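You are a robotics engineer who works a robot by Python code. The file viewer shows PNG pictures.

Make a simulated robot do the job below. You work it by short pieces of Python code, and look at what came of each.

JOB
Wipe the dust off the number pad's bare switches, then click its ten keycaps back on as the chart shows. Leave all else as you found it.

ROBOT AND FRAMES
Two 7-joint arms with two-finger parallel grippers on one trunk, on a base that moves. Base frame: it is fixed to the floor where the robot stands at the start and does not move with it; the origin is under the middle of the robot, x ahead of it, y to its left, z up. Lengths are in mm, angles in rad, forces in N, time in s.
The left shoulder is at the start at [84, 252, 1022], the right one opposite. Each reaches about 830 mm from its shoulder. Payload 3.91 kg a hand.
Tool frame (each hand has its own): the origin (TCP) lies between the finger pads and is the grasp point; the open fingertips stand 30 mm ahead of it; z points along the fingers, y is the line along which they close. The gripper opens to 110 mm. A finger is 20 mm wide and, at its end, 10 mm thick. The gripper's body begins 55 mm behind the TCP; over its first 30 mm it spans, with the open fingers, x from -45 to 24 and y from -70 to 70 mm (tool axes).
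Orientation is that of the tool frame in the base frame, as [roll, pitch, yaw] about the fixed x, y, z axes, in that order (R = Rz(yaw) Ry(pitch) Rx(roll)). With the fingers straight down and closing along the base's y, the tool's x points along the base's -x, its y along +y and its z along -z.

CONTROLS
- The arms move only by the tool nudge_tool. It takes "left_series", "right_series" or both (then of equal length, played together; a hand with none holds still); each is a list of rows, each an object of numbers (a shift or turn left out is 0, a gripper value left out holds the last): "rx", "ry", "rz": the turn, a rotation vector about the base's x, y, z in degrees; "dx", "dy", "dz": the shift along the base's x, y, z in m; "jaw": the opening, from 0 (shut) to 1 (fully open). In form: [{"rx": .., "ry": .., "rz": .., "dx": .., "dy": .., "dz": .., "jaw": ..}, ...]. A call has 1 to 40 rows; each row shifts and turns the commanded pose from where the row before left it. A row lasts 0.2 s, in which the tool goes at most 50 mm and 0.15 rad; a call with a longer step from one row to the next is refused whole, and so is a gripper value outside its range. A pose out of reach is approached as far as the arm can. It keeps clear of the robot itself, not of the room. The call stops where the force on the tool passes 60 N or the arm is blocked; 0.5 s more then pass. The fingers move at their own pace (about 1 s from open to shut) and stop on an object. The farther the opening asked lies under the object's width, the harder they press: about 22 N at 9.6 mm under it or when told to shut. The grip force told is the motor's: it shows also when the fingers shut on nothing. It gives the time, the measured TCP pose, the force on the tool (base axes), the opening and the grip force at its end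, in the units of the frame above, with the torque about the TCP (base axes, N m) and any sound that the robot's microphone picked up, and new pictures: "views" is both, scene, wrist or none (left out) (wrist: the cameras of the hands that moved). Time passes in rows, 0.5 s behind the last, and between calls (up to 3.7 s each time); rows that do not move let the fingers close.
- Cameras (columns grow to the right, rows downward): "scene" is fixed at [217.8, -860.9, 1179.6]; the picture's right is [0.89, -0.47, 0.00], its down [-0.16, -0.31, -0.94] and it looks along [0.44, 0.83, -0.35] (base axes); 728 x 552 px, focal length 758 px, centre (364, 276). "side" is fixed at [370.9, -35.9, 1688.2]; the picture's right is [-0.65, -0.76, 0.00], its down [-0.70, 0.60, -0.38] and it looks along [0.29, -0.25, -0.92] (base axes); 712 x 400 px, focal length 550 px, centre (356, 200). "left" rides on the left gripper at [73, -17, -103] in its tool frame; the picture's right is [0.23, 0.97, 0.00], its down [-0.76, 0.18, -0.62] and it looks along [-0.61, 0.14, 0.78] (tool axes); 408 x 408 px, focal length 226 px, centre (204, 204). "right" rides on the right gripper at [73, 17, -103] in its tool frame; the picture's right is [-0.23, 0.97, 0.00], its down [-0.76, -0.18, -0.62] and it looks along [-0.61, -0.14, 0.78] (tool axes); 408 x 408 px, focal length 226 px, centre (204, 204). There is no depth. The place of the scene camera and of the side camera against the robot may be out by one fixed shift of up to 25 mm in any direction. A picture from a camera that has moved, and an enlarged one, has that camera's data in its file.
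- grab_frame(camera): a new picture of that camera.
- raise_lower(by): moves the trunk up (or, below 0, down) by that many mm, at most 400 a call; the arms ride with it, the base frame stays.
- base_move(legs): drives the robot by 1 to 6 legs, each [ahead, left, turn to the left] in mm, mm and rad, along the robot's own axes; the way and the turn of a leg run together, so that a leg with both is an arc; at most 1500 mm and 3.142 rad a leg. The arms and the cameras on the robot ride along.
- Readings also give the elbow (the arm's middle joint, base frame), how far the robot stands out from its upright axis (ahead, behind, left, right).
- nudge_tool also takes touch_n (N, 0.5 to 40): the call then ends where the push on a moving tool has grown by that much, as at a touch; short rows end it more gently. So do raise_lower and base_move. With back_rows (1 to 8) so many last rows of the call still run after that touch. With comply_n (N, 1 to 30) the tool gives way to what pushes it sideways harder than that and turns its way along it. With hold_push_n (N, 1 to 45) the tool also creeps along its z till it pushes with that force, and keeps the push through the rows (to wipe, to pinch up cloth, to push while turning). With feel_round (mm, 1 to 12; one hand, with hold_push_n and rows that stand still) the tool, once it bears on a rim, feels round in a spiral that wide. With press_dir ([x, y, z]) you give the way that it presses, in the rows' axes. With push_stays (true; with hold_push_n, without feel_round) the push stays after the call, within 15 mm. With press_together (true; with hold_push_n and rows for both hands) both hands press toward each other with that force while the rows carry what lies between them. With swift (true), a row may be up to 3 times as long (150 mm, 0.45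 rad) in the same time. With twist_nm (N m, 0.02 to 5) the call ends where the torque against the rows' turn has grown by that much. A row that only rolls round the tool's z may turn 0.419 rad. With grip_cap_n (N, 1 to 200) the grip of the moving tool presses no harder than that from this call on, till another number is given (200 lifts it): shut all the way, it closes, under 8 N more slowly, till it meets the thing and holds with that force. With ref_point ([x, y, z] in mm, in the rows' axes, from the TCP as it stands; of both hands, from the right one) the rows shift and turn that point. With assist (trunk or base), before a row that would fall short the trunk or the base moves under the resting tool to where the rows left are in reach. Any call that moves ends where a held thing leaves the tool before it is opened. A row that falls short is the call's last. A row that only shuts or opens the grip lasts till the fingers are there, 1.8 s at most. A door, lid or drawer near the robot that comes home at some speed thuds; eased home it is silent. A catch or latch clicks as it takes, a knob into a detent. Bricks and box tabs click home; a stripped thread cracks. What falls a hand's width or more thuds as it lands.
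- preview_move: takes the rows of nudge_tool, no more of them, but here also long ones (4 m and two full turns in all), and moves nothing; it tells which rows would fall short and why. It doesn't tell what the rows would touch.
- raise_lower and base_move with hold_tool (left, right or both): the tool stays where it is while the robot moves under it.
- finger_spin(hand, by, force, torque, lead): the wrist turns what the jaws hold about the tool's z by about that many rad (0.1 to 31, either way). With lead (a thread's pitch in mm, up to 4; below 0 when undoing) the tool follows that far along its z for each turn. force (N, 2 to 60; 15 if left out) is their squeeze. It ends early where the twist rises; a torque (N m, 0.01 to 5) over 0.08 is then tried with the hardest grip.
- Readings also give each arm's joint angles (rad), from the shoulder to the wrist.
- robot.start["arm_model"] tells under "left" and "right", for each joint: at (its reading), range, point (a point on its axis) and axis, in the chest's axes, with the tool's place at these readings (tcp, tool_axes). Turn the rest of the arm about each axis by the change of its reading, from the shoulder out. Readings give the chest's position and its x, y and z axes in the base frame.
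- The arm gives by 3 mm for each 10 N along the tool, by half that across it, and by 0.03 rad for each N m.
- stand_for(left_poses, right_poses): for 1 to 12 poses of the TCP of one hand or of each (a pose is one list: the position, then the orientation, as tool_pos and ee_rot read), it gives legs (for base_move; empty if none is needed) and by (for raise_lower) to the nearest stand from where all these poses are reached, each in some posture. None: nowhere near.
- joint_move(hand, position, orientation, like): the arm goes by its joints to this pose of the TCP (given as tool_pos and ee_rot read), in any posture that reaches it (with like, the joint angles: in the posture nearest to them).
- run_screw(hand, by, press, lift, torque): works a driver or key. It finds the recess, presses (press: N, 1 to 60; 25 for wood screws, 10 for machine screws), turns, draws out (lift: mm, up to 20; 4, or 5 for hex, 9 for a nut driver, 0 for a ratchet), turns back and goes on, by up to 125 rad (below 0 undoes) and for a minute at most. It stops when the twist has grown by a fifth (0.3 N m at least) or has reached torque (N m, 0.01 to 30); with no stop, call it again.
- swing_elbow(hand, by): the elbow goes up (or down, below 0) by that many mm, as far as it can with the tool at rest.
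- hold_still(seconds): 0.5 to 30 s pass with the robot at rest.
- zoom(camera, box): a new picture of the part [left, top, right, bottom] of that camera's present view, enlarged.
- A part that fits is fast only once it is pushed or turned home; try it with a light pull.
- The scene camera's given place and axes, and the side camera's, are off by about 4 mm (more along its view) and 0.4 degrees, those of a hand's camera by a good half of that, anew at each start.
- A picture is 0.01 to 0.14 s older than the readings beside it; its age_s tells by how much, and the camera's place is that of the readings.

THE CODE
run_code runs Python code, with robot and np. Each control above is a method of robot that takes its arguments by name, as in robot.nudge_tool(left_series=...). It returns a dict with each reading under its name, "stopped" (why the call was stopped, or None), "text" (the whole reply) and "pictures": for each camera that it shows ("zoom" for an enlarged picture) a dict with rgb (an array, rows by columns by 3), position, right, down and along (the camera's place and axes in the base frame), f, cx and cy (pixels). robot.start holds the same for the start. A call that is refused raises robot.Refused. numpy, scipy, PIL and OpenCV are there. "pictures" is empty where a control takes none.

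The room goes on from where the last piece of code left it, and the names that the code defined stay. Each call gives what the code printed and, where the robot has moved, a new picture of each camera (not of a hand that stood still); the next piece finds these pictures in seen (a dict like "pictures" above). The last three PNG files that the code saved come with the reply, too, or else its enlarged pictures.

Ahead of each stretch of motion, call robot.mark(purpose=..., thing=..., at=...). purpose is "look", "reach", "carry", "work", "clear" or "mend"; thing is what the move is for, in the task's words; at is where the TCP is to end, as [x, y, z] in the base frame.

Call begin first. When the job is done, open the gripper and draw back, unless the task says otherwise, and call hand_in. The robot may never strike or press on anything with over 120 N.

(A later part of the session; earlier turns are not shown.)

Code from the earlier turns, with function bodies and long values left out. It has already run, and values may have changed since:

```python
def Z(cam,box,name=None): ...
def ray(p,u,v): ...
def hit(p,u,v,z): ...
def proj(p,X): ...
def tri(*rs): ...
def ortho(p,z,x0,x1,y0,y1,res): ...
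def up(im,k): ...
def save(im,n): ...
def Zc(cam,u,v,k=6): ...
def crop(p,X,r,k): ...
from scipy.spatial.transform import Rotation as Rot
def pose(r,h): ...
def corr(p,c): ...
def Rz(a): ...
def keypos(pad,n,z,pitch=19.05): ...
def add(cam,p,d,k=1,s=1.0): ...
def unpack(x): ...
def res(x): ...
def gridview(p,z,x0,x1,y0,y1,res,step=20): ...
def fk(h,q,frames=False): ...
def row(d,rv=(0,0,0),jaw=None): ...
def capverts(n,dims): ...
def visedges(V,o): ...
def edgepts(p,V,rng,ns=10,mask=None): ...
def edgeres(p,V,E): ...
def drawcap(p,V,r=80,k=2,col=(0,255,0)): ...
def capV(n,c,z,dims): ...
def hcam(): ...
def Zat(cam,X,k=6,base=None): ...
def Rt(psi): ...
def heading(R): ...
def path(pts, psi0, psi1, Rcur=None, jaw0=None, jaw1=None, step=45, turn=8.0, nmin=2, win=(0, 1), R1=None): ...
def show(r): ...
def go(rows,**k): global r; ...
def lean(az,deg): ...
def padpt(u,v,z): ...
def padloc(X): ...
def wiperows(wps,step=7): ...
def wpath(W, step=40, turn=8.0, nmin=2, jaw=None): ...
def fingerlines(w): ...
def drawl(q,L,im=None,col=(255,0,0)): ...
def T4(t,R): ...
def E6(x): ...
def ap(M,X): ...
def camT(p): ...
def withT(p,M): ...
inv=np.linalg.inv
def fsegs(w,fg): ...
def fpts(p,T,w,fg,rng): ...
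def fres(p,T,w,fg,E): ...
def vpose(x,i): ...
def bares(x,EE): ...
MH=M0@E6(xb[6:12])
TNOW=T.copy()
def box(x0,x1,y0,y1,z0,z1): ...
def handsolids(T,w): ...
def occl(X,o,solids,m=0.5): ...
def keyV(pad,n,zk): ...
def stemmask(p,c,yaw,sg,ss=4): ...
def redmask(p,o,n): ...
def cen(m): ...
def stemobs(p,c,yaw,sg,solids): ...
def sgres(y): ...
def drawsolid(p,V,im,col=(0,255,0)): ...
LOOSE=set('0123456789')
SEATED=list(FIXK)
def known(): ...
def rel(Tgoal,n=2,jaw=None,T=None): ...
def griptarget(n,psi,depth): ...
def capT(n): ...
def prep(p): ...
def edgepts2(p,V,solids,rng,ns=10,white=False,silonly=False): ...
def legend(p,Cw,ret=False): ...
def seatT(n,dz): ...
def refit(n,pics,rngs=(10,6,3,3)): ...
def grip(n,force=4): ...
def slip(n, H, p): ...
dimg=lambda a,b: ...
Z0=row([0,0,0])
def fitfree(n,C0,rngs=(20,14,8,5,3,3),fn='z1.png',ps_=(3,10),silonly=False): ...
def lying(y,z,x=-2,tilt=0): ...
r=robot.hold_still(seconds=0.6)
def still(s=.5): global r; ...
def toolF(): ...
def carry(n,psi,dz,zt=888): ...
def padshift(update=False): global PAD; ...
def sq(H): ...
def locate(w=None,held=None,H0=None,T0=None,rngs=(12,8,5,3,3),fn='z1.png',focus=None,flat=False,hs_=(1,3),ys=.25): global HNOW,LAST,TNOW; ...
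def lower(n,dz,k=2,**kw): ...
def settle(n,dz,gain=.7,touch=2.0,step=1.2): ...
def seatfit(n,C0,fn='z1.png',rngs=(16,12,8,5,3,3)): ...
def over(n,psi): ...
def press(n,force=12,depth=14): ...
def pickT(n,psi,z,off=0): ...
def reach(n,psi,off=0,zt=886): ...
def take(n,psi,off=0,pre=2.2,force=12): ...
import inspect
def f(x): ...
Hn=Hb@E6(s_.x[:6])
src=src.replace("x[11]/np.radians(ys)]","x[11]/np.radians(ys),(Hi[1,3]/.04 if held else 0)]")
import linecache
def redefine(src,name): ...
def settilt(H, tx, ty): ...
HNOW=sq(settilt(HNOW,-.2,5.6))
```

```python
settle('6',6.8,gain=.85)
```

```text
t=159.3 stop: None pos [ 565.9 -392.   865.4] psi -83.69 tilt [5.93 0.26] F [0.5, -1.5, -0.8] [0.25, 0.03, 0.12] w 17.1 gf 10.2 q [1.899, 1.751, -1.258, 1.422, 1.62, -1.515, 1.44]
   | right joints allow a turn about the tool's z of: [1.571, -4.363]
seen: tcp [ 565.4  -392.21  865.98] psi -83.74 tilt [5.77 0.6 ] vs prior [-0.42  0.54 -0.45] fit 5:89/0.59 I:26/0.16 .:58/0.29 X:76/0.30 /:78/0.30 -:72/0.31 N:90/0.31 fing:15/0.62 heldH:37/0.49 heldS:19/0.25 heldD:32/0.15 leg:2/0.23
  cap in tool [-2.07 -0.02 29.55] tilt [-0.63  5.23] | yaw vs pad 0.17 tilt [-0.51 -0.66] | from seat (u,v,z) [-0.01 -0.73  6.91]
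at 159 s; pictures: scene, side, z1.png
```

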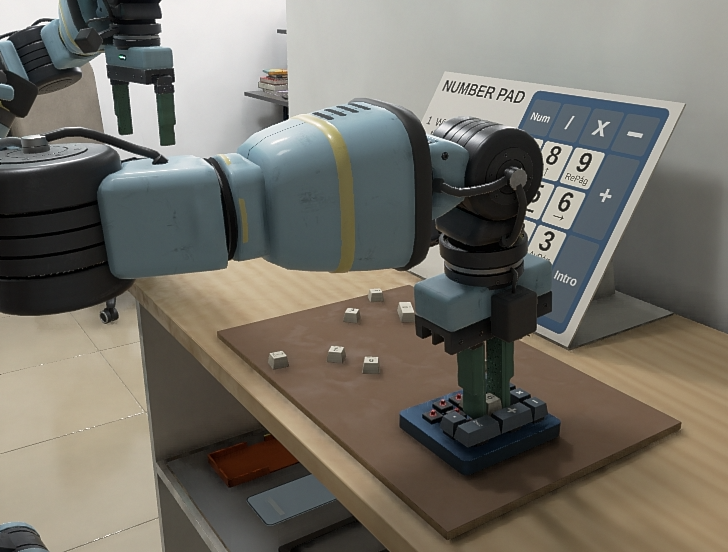

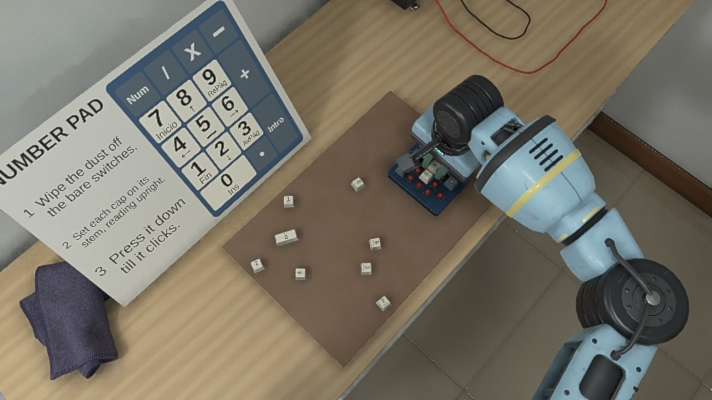

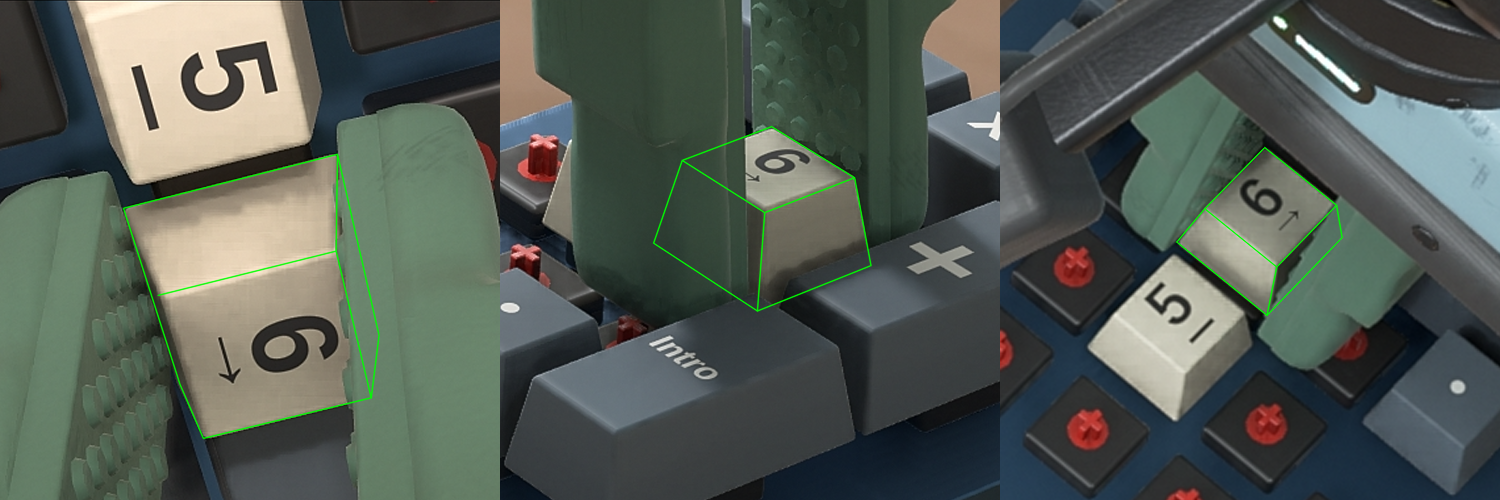

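```python
settle('6',6.5,gain=.7)
```

```text
t=160.4 stop: None pos [ 565.4 -391.4  864.8] psi -83.69 tilt [5.93 0.26] F [0.3, 0.3, 0.5] [0.11, -0.24, 0.18] w 17.1 gf 10.7 q [1.899, 1.752, -1.258, 1.429, 1.62, -1.515, 1.445]
   | right joints allow a turn about the tool's z of: [1.571, -4.363]
seen: tcp [ 564.92 -390.91  865.94] psi -83.75 tilt [5.75 0.59] vs prior [-0.22  0.62 -0.01] fit 5:82/0.45 I:28/0.16 .:55/0.29 X:76/0.30 /:76/0.44 -:72/0.45 N:89/0.31 fing:15/0.49 heldH:24/0.25 heldS:21/0.24 heldD:32/0.48 leg:2/0.18
  cap in tool [-2.09 -0.02 29.49] tilt [-0.61  5.28] | yaw vs pad 0.16 tilt [-0.44 -0.62] | from seat (u,v,z) [-0.37  0.59  6.93]
at 160 s; pictures: scene, side, z1.png
```

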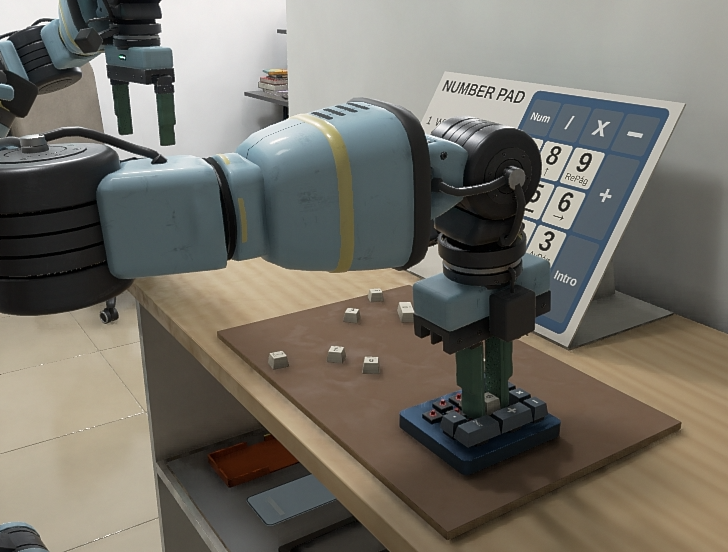

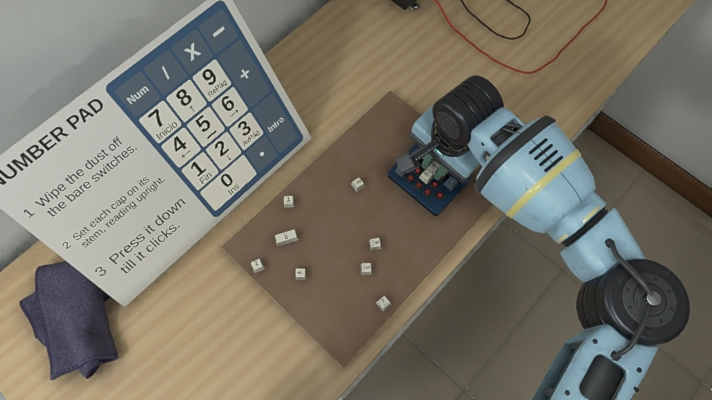

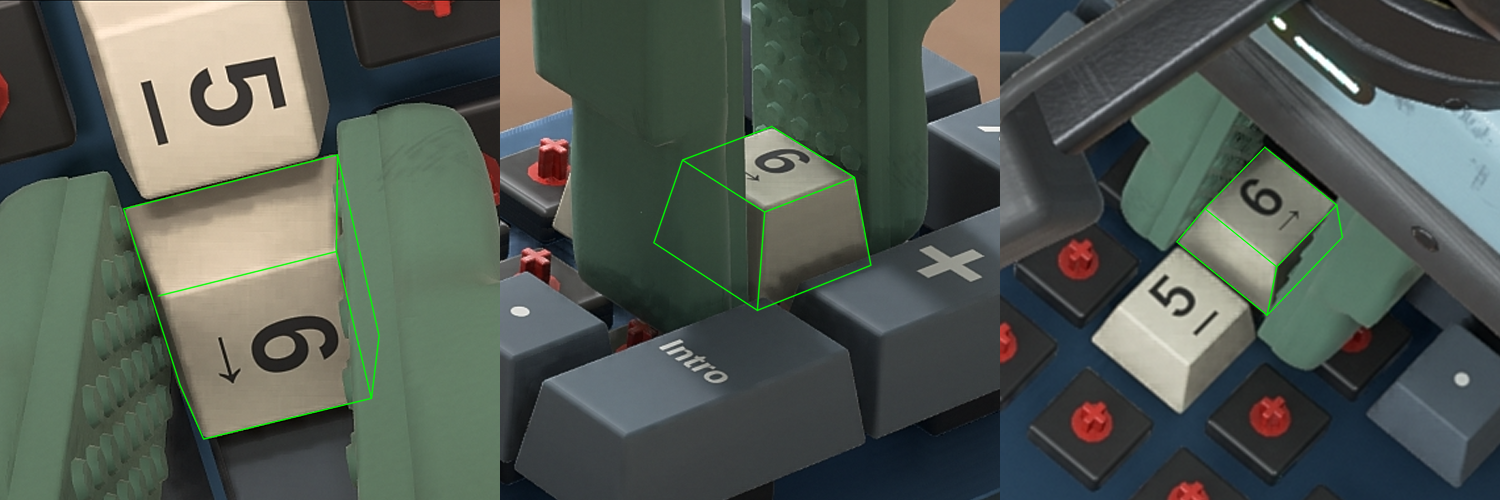

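```python
def letgo(n,w=21.5):
    robot.mark(purpose='clear',thing='keycap '+n,at=TNOW[:3,3].tolist())
    go([row([0,0,0],jaw=w/110),Z0,Z0]);locate(w,fn=None)
    return seatfit(n,seatT(n,2.5))
Cw=letgo('6')
```

```text
t=161.4 stop: None pos [ 565.4 -391.4  864.8] psi -83.69 tilt [5.93 0.26] F [0.4, -0.4, 0.1] [0.19, 0.03, -0.02] w 21.3 gf 0.1 q [1.899, 1.752, -1.258, 1.429, 1.62, -1.515, 1.445]
   | right joints allow a turn about the tool's z of: [1.571, -4.363]
seen: tcp [ 564.92 -390.98  866.  ] psi -83.73 tilt [5.75 0.61] vs prior [-0.22  0.55  0.1 ] fit 5:88/0.46 +:31/0.30 I:44/0.15 .:48/0.17 X:73/0.30 /:75/0.45 -:49/0.29 fing:23/0.25
  cap 6 fit 0.18 [47, 23, 41] [0, 1, 2] yaw vs pad 1.55 tilt [-1.72 -1.98] from seat [ 0.26 -0.05  1.52]
at 161 s; pictures: scene, right, side, z1.png
```

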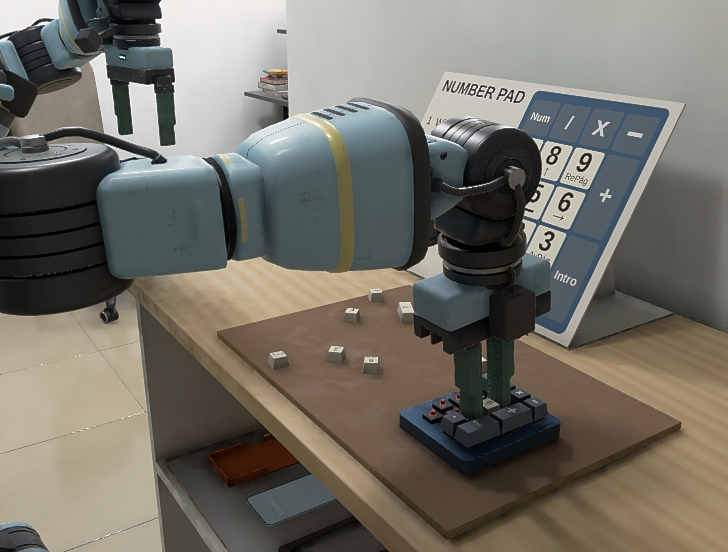

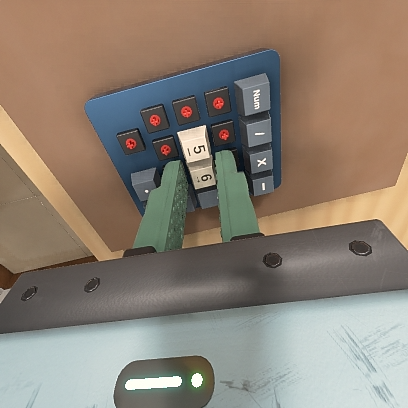

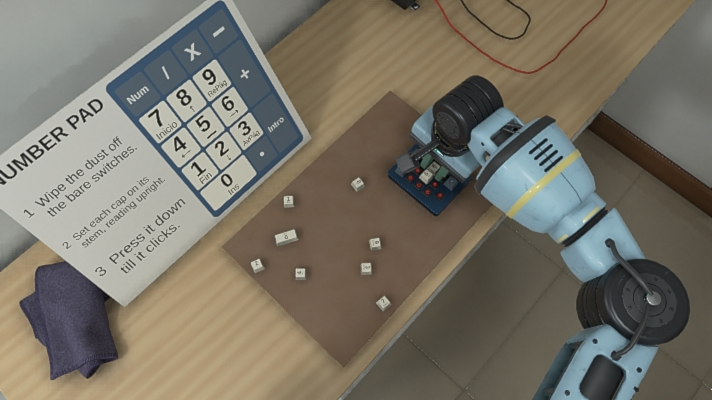

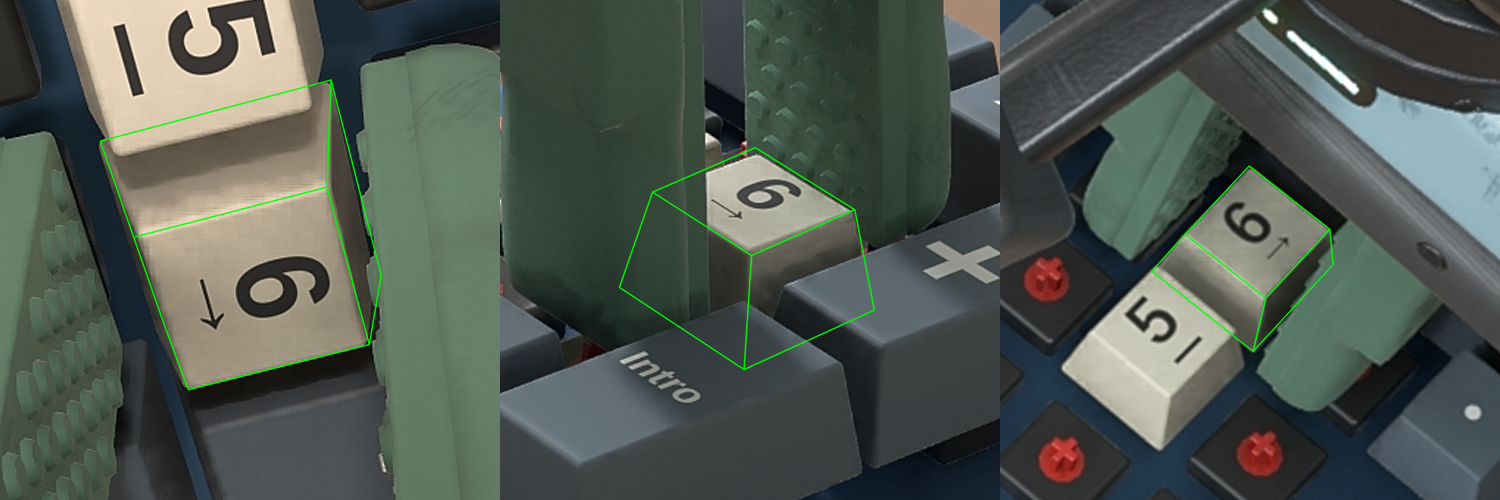

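```python
over('6',-84);press('6',12);locate(fn=None);Cw=seatfit('6',seatT('6',.5))
```

```text
t=162.8 stop: None pos [ 569.8 -392.9  875.7] psi -83.97 tilt [ 0.09 -0.57] F [0.1, -0.1, -0.2] [0.09, 0.17, -0.22] w 0.1 gf 16.0 q [1.897, 1.669, -1.19, 1.33, 1.562, -1.677, 1.429]
   | right joints allow a turn about the tool's z of: [1.571, -4.363]
t=164.7 stop: stopped in row 7 (right hand): the force on the tool changed by as much as was asked; the commanded pose now lies on the row's line, as far along as the tool got pos [ 569.3 -393.1  871.3] psi -84.09 tilt [ 0.39 -0.65] F [1.1, -0.9, 3.1] None w 0.1 gf 16.7 q [1.885, 1.676, -1.197, 1.337, 1.569, -1.651, 1.433]
   | right joints allow a turn about the tool's z of: [1.571, -4.363]
   | heard: snap
   | stopped in row 7 (right hand): the force on the tool changed by as much as was asked; the commanded pose now lies on the row's line, as far along as the tool got
seen: tcp [ 569.78 -393.19  872.15] psi -84.12 tilt [ 0.28 -0.26] vs prior [ 0.87  0.76 -0.4 ] fit 5:90/0.30 +:29/0.15 I:24/0.15 X:76/0.29 .:85/0.29 -:71/0.30 /:79/0.44 fing:10/0.94
  cap 6 fit 0.02 [7, 20, 0] [] yaw vs pad 1.30 tilt [-1.79 -1.23] from seat [0.19 0.04 0.1 ]
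at 165 s; pictures: scene, right, side, z1.png
```

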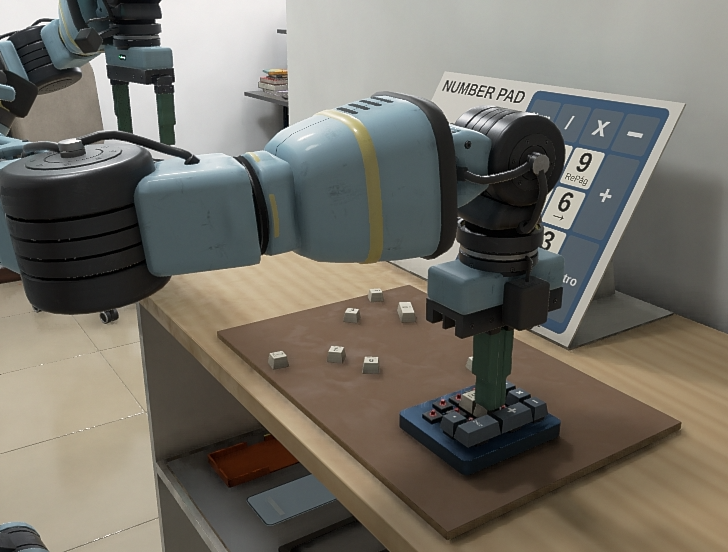

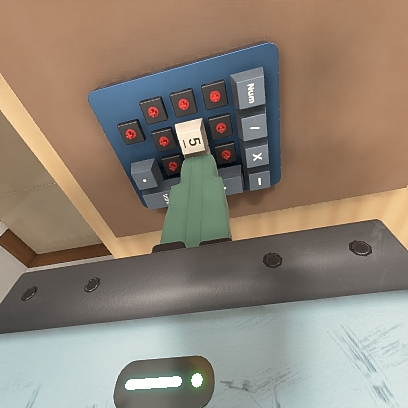

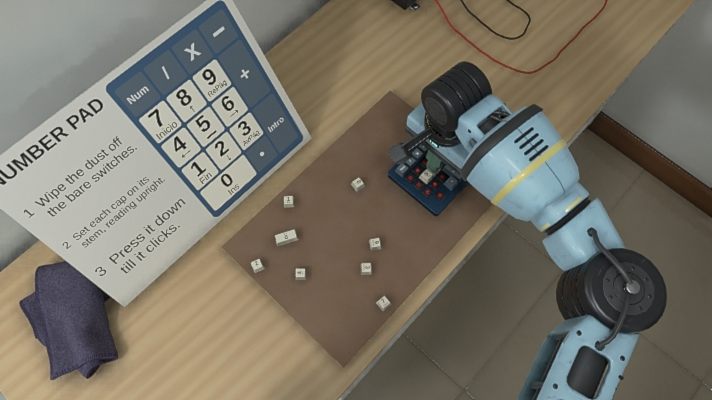

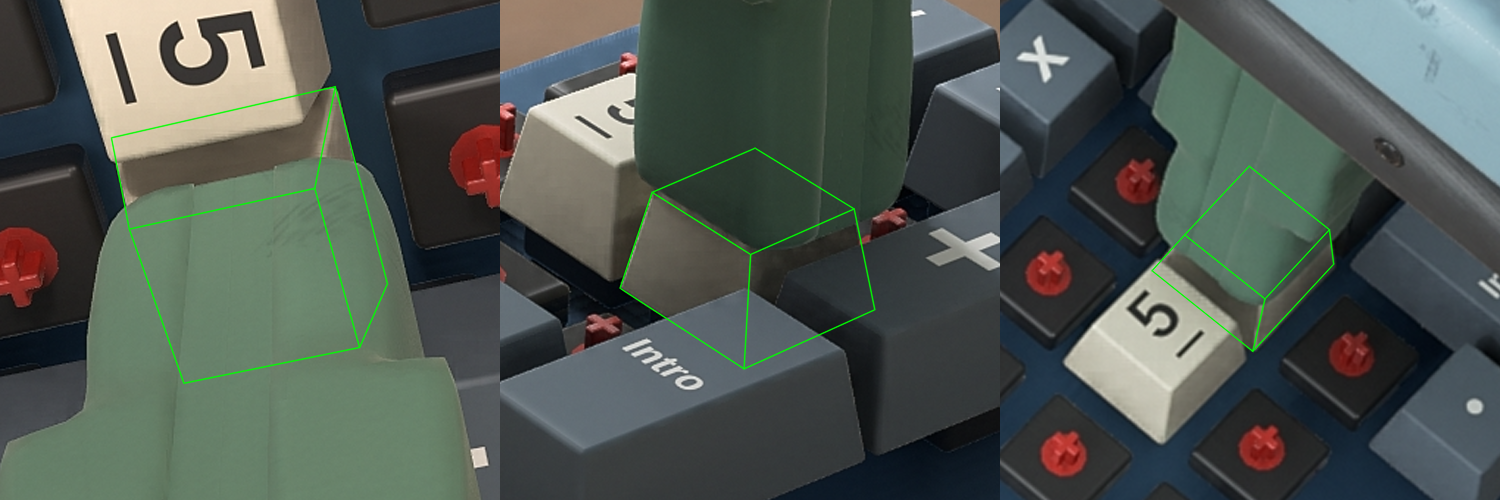

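```python
print(type(SEATED),SEATED)
SEATED.append('6') if isinstance(SEATED,list) else SEATED.add('6')
reach('8',-94,0)
```

```text
<class 'list'> ['N', '/', 'X', '-', '+', 'I', '.', '5']
6 every row is in reach
t=166.7 stop: None pos [ 638.4 -283.   854.3] psi -93.54 tilt [-0.62 -0.25] F [0.1, 0.4, 0.1] [0.1, 0.08, 0.02] w 25.1 gf 0.0 q [1.854, 1.431, -1.124, 1.37, 1.499, -1.7, 1.857]
   | right joints allow a turn about the tool's z of: [1.047, -4.712]
seen: tcp [ 636.73 -283.63  854.52] psi -93.69 tilt [-0.66  0.08] vs prior [-0.43  0.29 -0.34] fit 8:85/0.67 9:90/0.30 fing:39/0.48
at 167 s; pictures: scene, right, side, z2.png
```

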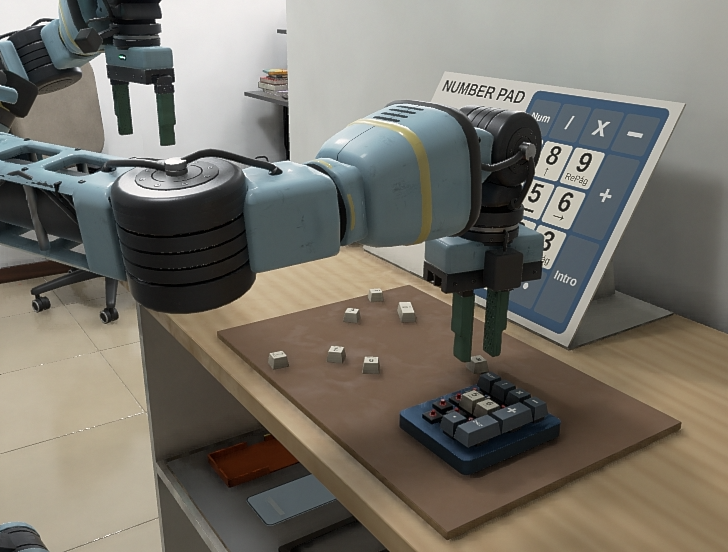

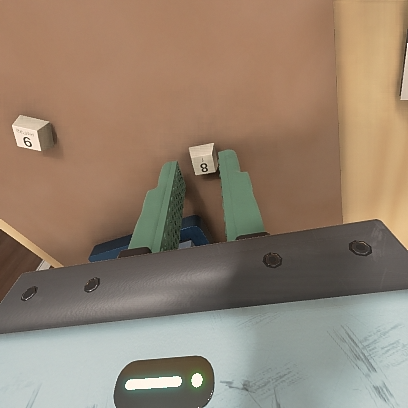

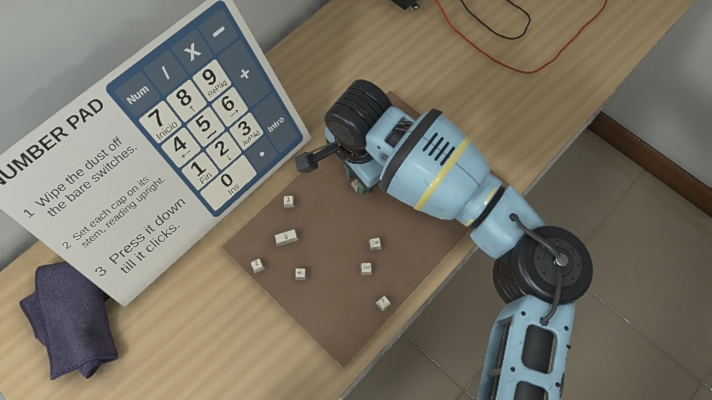

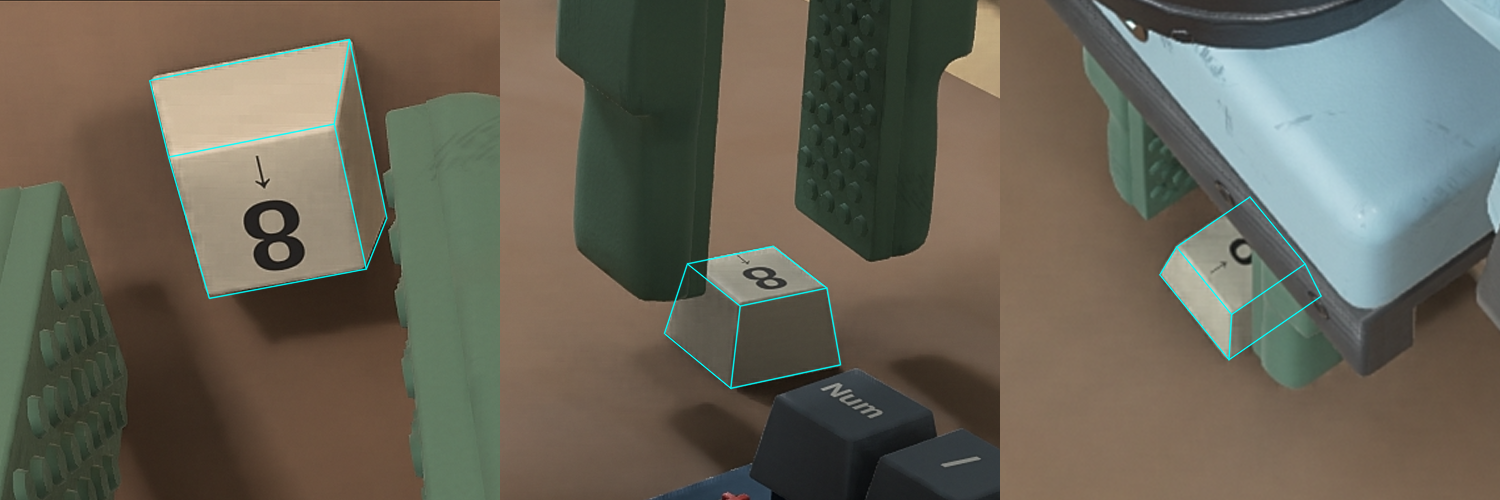

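```python
def touchup(n):
    refit(n,[withT(p,TNOW@MH) for k,p in LAST['hp'] if k==('c',n)]+[LAST['fp'][0]],(5,3,3));locate(25,focus=('c',n),fn=None)
touchup('8')
take('8',-94,0)
```

```text
8 moved [ 0.05  0.21 -1.22] 0.27699093967208843
seen: tcp [ 636.81 -283.6   854.5 ] psi -93.68 tilt [-0.68  0.09] vs prior [-0.36  0.33 -0.37] fit 8:86/0.20 9:89/0.28 fing:39/0.47
t=168.2 stop: None pos [ 638.6 -281.8  838.1] psi -95.32 tilt [ 0.35 -0.32] F [-0.4, -1.0, 3.8] [0.67, -0.08, 4.7] w 24.7 gf 0.1 q [1.815, 1.44, -1.133, 1.384, 1.504, -1.637, 1.894]
   | right joints allow a turn about the tool's z of: [1.047, -4.887]
seen: tcp [ 637.85 -283.01  838.71] psi -95.35 tilt [0.2  0.09] vs prior [-0.54 -0.52  0.03] fit 8:78/0.17 fing:26/0.37
t=169.6 stop: None pos [ 637.4 -282.1  838.2] psi -95.49 tilt [ 0.17 -0.36] F [-3.6, -0.6, 5.2] [-2.11, 0.07, 4.65] w 17.2 gf 10.5 q [1.815, 1.442, -1.133, 1.386, 1.504, -1.639, 1.895]
   | right joints allow a turn about the tool's z of: [1.047, -4.887]
seen: tcp [ 637.38 -284.39  832.11] psi -95.46 tilt [-0.1   0.11] vs prior [ 0.75 -1.6  -7.87] fit fing:2/1.50 heldH:42/1.28 heldS:36/0.46 leg:2/2.33
  cap in tool [ 3.77 -0.22 23.51] tilt [ 0.1  -0.21] | yaw vs pad -102.02 tilt [-0.1   0.02] | from seat (u,v,z) [ 61.47  85.66 -21.06]
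t=171.1 stop: None pos [ 639.5 -283.2  840.4] psi -95.37 tilt [ 0.34 -0.43] F [0.3, 0.7, -0.1] [-0.3, 0.1, 0.25] w 17.1 gf 10.8 q [1.819, 1.44, -1.127, 1.386, 1.501, -1.644, 1.895]
   | right joints allow a turn about the tool's z of: [1.047, -4.887]
seen: tcp [ 638.36 -283.23  841.54] psi -95.39 tilt [ 0.28 -0.  ] vs prior [-0.58  0.43  0.15] fit fing:24/0.51 heldH:28/0.24 heldS:43/0.27 leg:2/0.26
  cap in tool [ 0.32 -0.01 28.86] tilt [-0.61 -8.19] | yaw vs pad -101.49 tilt [-8.48  0.16] | from seat (u,v,z) [ 62.27  83.22 -17.  ]
at 171 s; pictures: scene, right, side, z3.png
```

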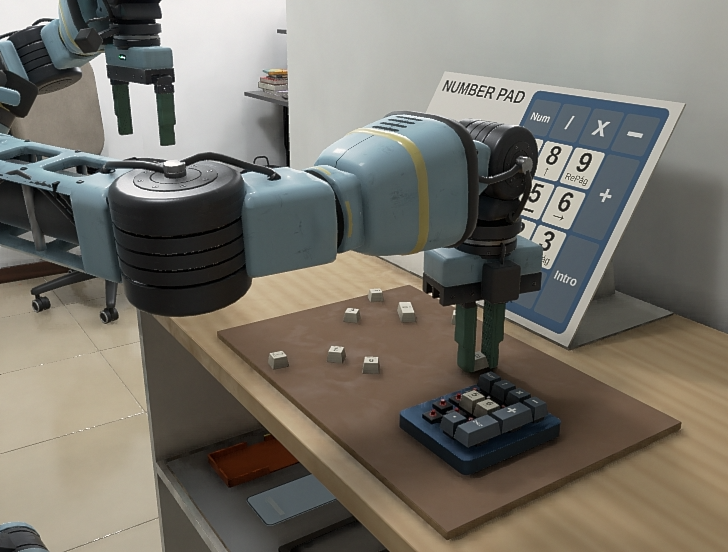

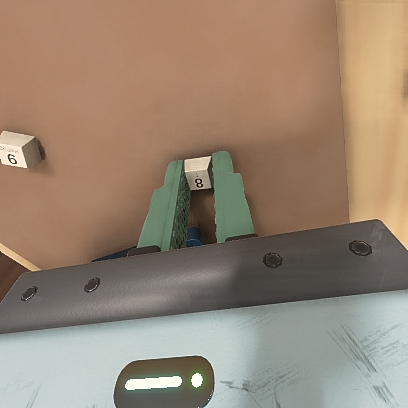

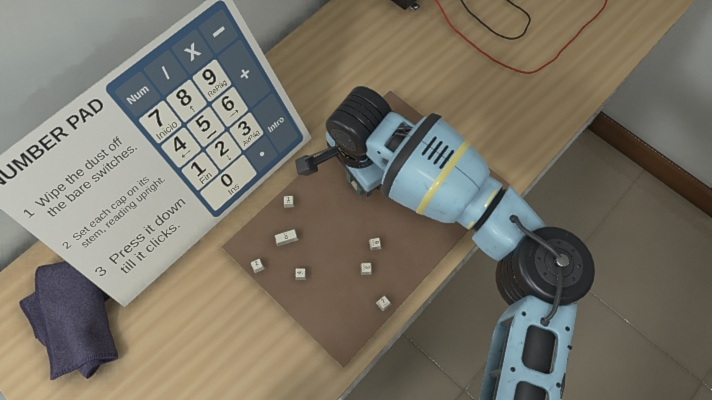

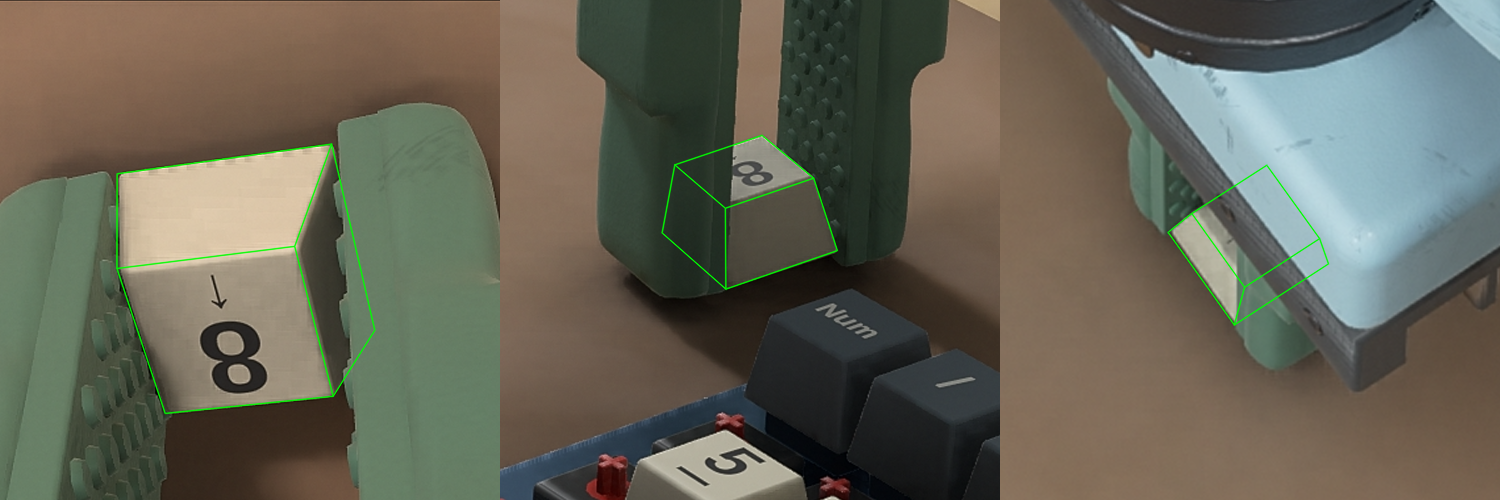

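```python
def take(n,psi,off=0,pre=2.0,force=12):
    G,a=pickT(n,psi,838.85-pre,off);e=inv(TNOW)@G;assert abs(e[1,3])<3.5 and abs(e[0,3])<5
    go(rel(G,3)+[Z0]*3);locate(25,focus=('c',n),fn=None)
    if r['right_mean force'][2]<1.5:
        go([row([0,0,-1.2])]+[Z0]*3);locate(25,focus=('c',n),fn=None)
    H0=sq(inv(TNOW)@capT(n));H0[1,3]=0;H0[2,3]=29.2;print('before grip x',H0[0,3])
    go([row([0,0,0],jaw=0),Z0],grip_cap_n=force);LOOSE.discard(n)
    robot.mark(purpose='carry',thing='keycap '+n,at=(TNOW[:3,3]+[0,0,3]).tolist())
    go([row([0,0,2.2]),row([0,0,3])]+[Z0]*3)
    locate(held=n,H0=H0,hs_=(1.0,6),rngs=(24,16,12,8,5,3,3),fn='z3.png')
carry('8',6,18)
```

```text
16 every row is in reach
t=175.2 stop: None pos [ 586.3 -367.9  876. ] psi 6.11 tilt [ 1.77 -8.  ] F [-0.3, -0.1, -0.5] [-0.14, 0.27, -0.44] w 17.1 gf 10.5 q [1.756, 1.651, -1.061, 1.466, 1.452, -1.651, 0.003]
   | right joints allow a turn about the tool's z of: [2.967, -2.967]
seen: tcp [ 584.44 -367.34  877.11] psi 6.04 tilt [ 1.52 -7.72] vs prior [-0.68  0.82 -0.46] fit 5:82/0.30 6:80/0.32 +:63/0.62 .:90/0.37 I:80/0.29 fing:20/0.61 heldH:28/0.52 heldS:35/0.50 leg:2/0.04
  cap in tool [ 0.02 -0.01 29.21] tilt [ 0.05 -8.46] | yaw vs pad -0.13 tilt [-0.69 -0.71] | from seat (u,v,z) [-0.14  1.01 18.5 ]
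at 175 s; pictures: scene, right, side, z1.png
```

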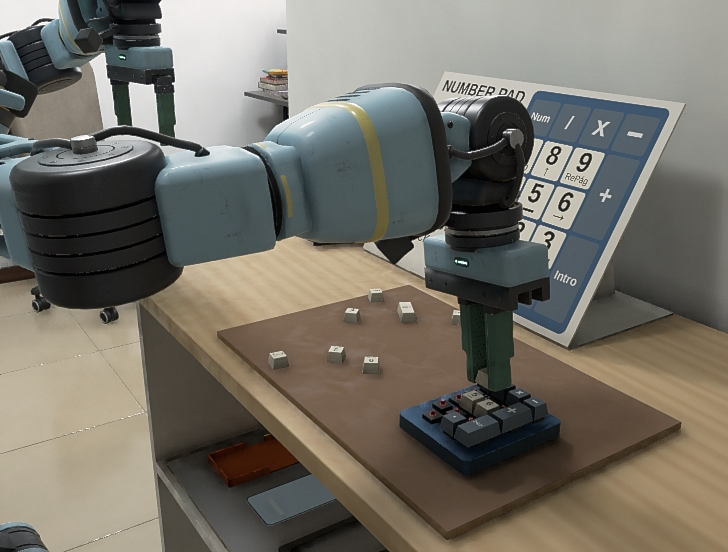

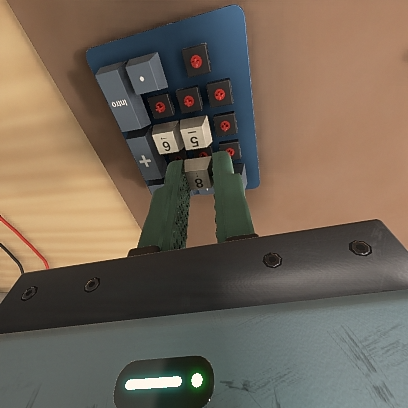

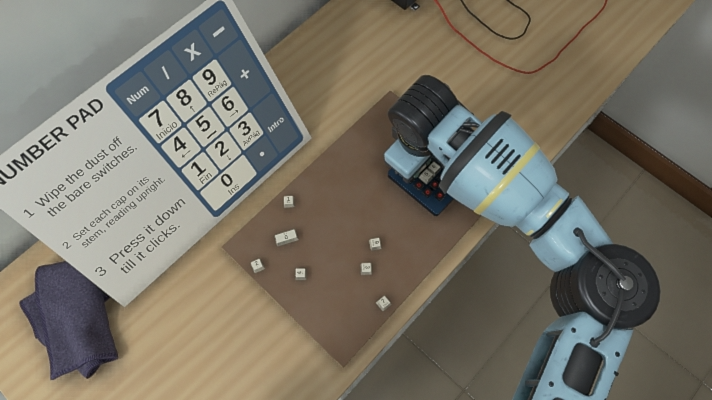

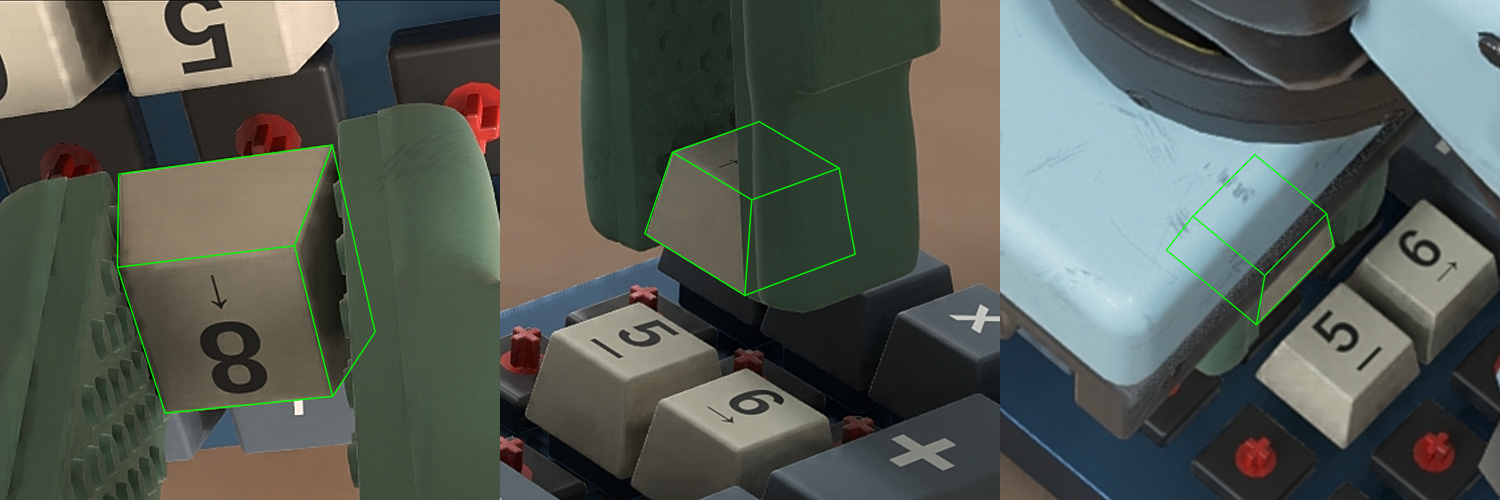

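```python
settle('8',8.4,gain=.75,touch=2.5,step=3.5)
```

```text
t=176.6 stop: None pos [ 587.  -368.3  866.7] psi 5.99 tilt [ 1.75 -8.  ] F [-0.1, 0.7, -0.5] [-0.08, -0.16, -0.07] w 17.1 gf 10.6 q [1.738, 1.653, -1.079, 1.464, 1.457, -1.616, 0.005]
   | right joints allow a turn about the tool's z of: [2.967, -2.967]
seen: tcp [ 584.96 -368.29  866.71] psi 5.97 tilt [ 1.55 -7.69] vs prior [-0.39  1.06 -0.92] fit 5:85/0.30 6:79/0.30 +:58/0.30 .:90/0.45 I:81/0.29 fing:13/1.24 heldH:28/0.73 heldS:23/0.24 leg:2/0.04
  cap in tool [-0.08 -0.01 29.4 ] tilt [-0.19 -8.71] | yaw vs pad -0.10 tilt [-0.46 -0.97] | from seat (u,v,z) [ 0.39 -0.    7.92]
at 177 s; pictures: scene, right, side, z1.png
```

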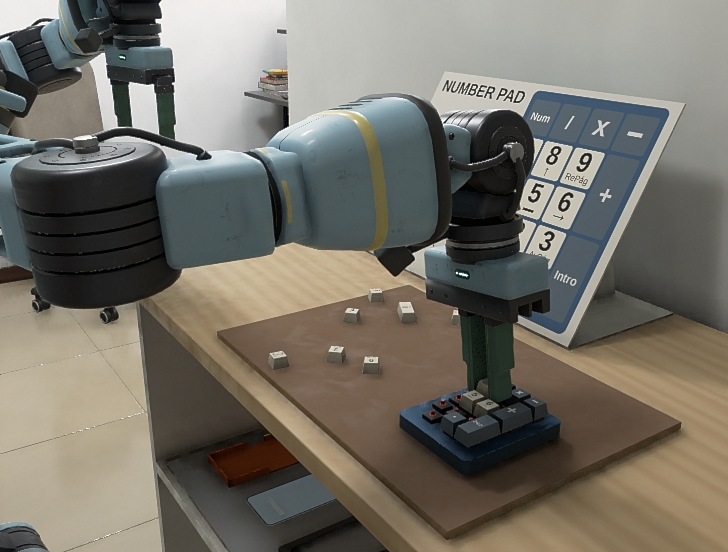

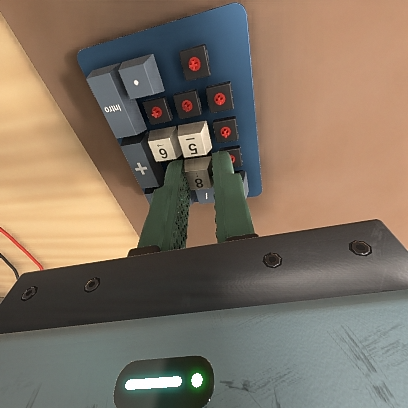

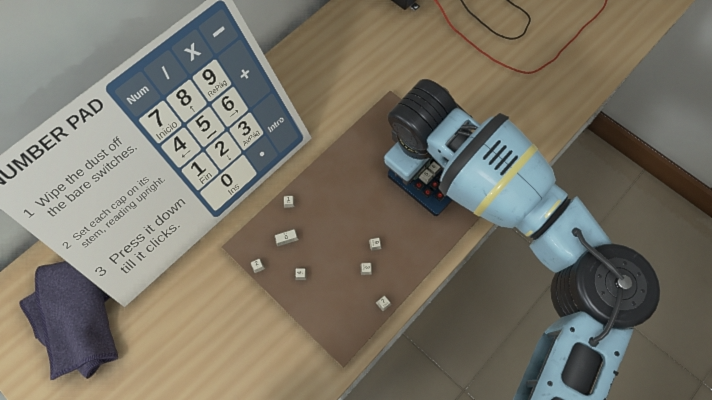

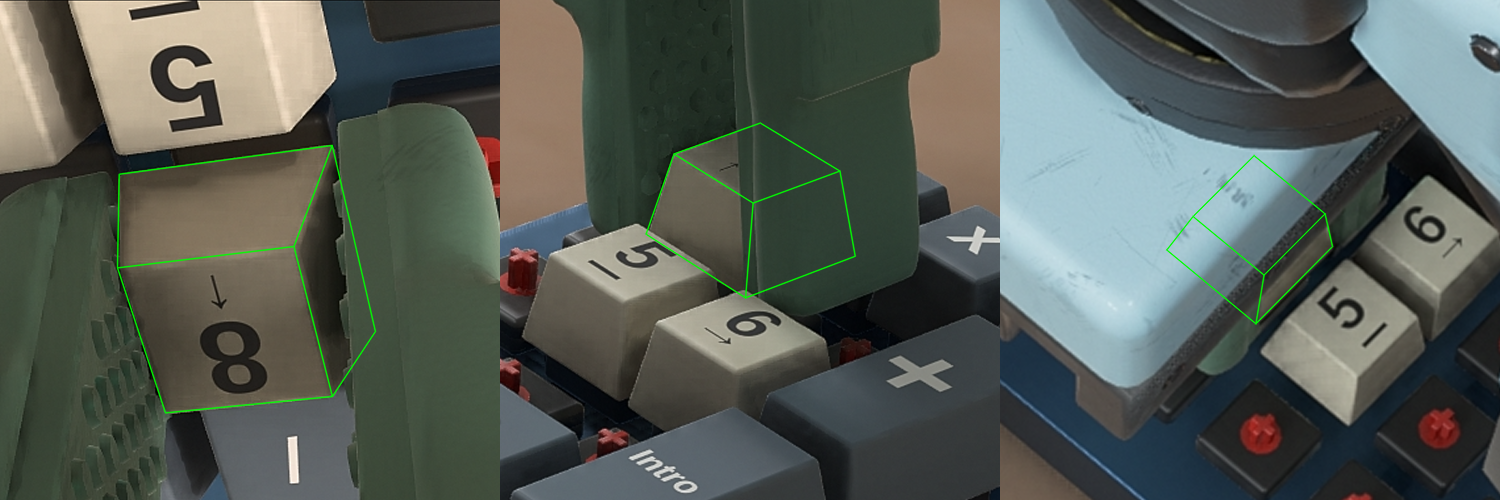

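```python
Cw=letgo('8')
```

```text
t=177.8 stop: None pos [ 587.  -368.3  866.7] psi 6.11 tilt [ 1.77 -8.  ] F [-0.1, -0.8, 0.2] [0.06, -0.07, 0.17] w 21.7 gf 0.0 q [1.738, 1.653, -1.079, 1.464, 1.457, -1.616, 0.005]
   | right joints allow a turn about the tool's z of: [2.967, -2.967]
seen: tcp [ 584.99 -368.16  866.76] psi 6.04 tilt [ 1.54 -7.69] vs prior [-0.41  1.17 -0.92] fit /:43/0.30 5:88/0.30 6:79/0.44 +:53/0.30 .:90/0.46 I:84/0.30 fing:19/1.12
  cap 8 fit 0.15 [53, 17, 0] [0] yaw vs pad -0.06 tilt [-0.06 -0.97] from seat [ 0.22 -0.19  1.27]
at 178 s; pictures: scene, right, side, z1.png
```

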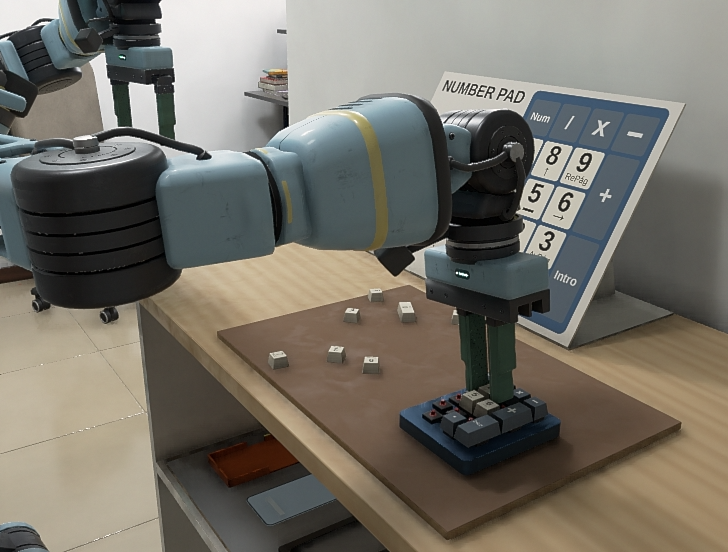

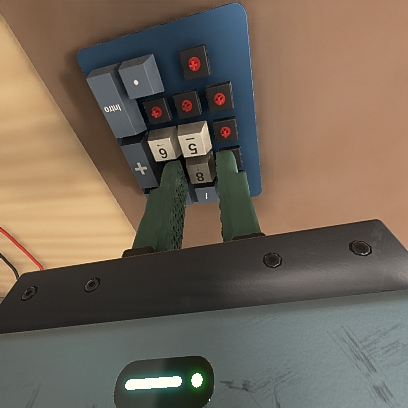

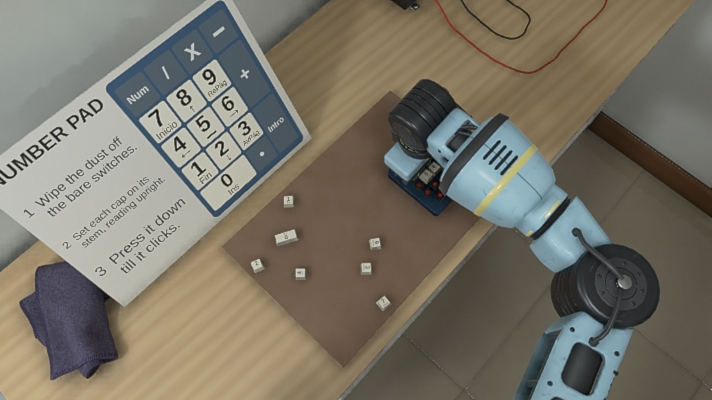

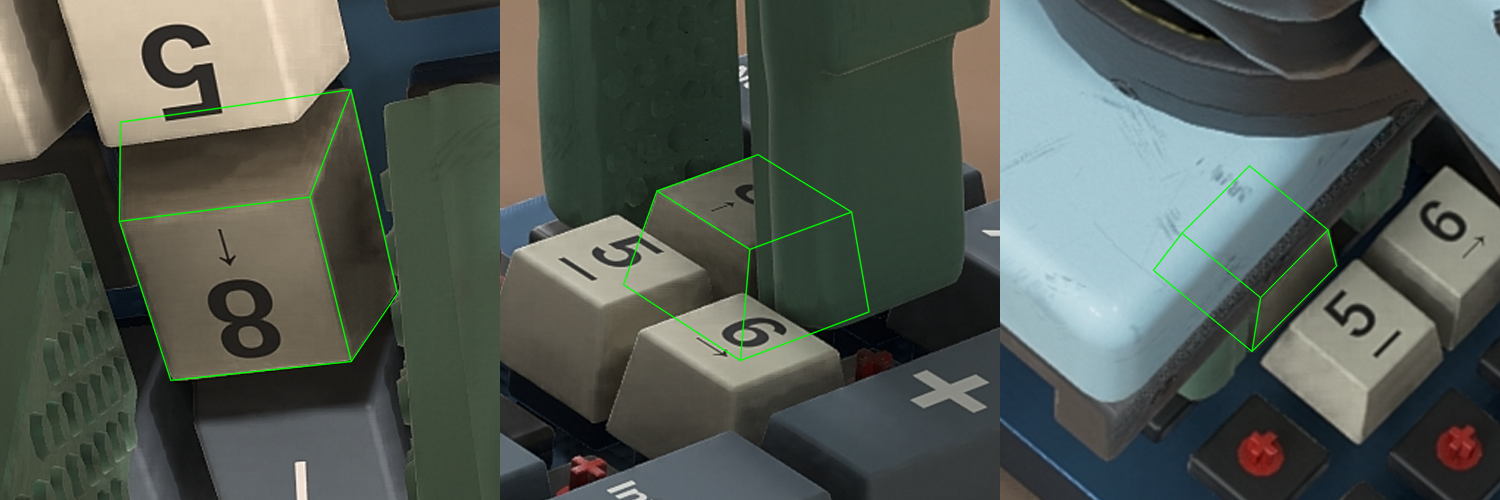

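```python
def click(n,psi):
    over(n,psi);press(n,12);locate(fn=None);Cw=seatfit(n,seatT(n,.5))
    if 'snap' in r['text']: SEATED.append(n)
    print('SEATED',SEATED)
click('8',6)
```

```text
t=179.1 stop: None pos [ 586.6 -371.6  876.7] psi 6.16 tilt [ 0.5  -0.33] F [0.6, 0.1, 0.6] [0.35, -0.04, -0.11] w 0.0 gf 17.3 q [1.759, 1.625, -1.044, 1.339, 1.56, -1.679, -0.087]
   | right joints allow a turn about the tool's z of: [2.967, -2.793]
t=181.1 stop: stopped in row 7 (right hand): the force on the tool changed by as much as was asked; the commanded pose now lies on the row's line, as far along as the tool got pos [ 587.9 -373.   869.9] psi 6.05 tilt [ 0.48 -0.21] F [1.3, -0.9, 2.6] None w 0.0 gf 16.7 q [1.745, 1.628, -1.049, 1.337, 1.569, -1.66, -0.091]
   | right joints allow a turn about the tool's z of: [2.967, -2.793]
   | heard: snap
   | stopped in row 7 (right hand): the force on the tool changed by as much as was asked; the commanded pose now lies on the row's line, as far along as the tool got
seen: tcp [ 585.66 -372.99  872.22] psi 5.91 tilt [0.23 0.06] vs prior [-0.93  0.2   0.37] fit 5:85/0.42 N:46/0.16 6:89/0.30 +:74/0.28 -:44/0.30 .:89/0.42 I:85/0.28 fing:10/0.49
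  cap 8 fit 0.15 [7, 18, 0] [] yaw vs pad -0.30 tilt [-1.39 -2.61] from seat [0.   0.02 0.08]
SEATED ['N', '/', 'X', '-', '+', 'I', '.', '5', '6', '8']
at 181 s; pictures: scene, right, side, z1.png
```

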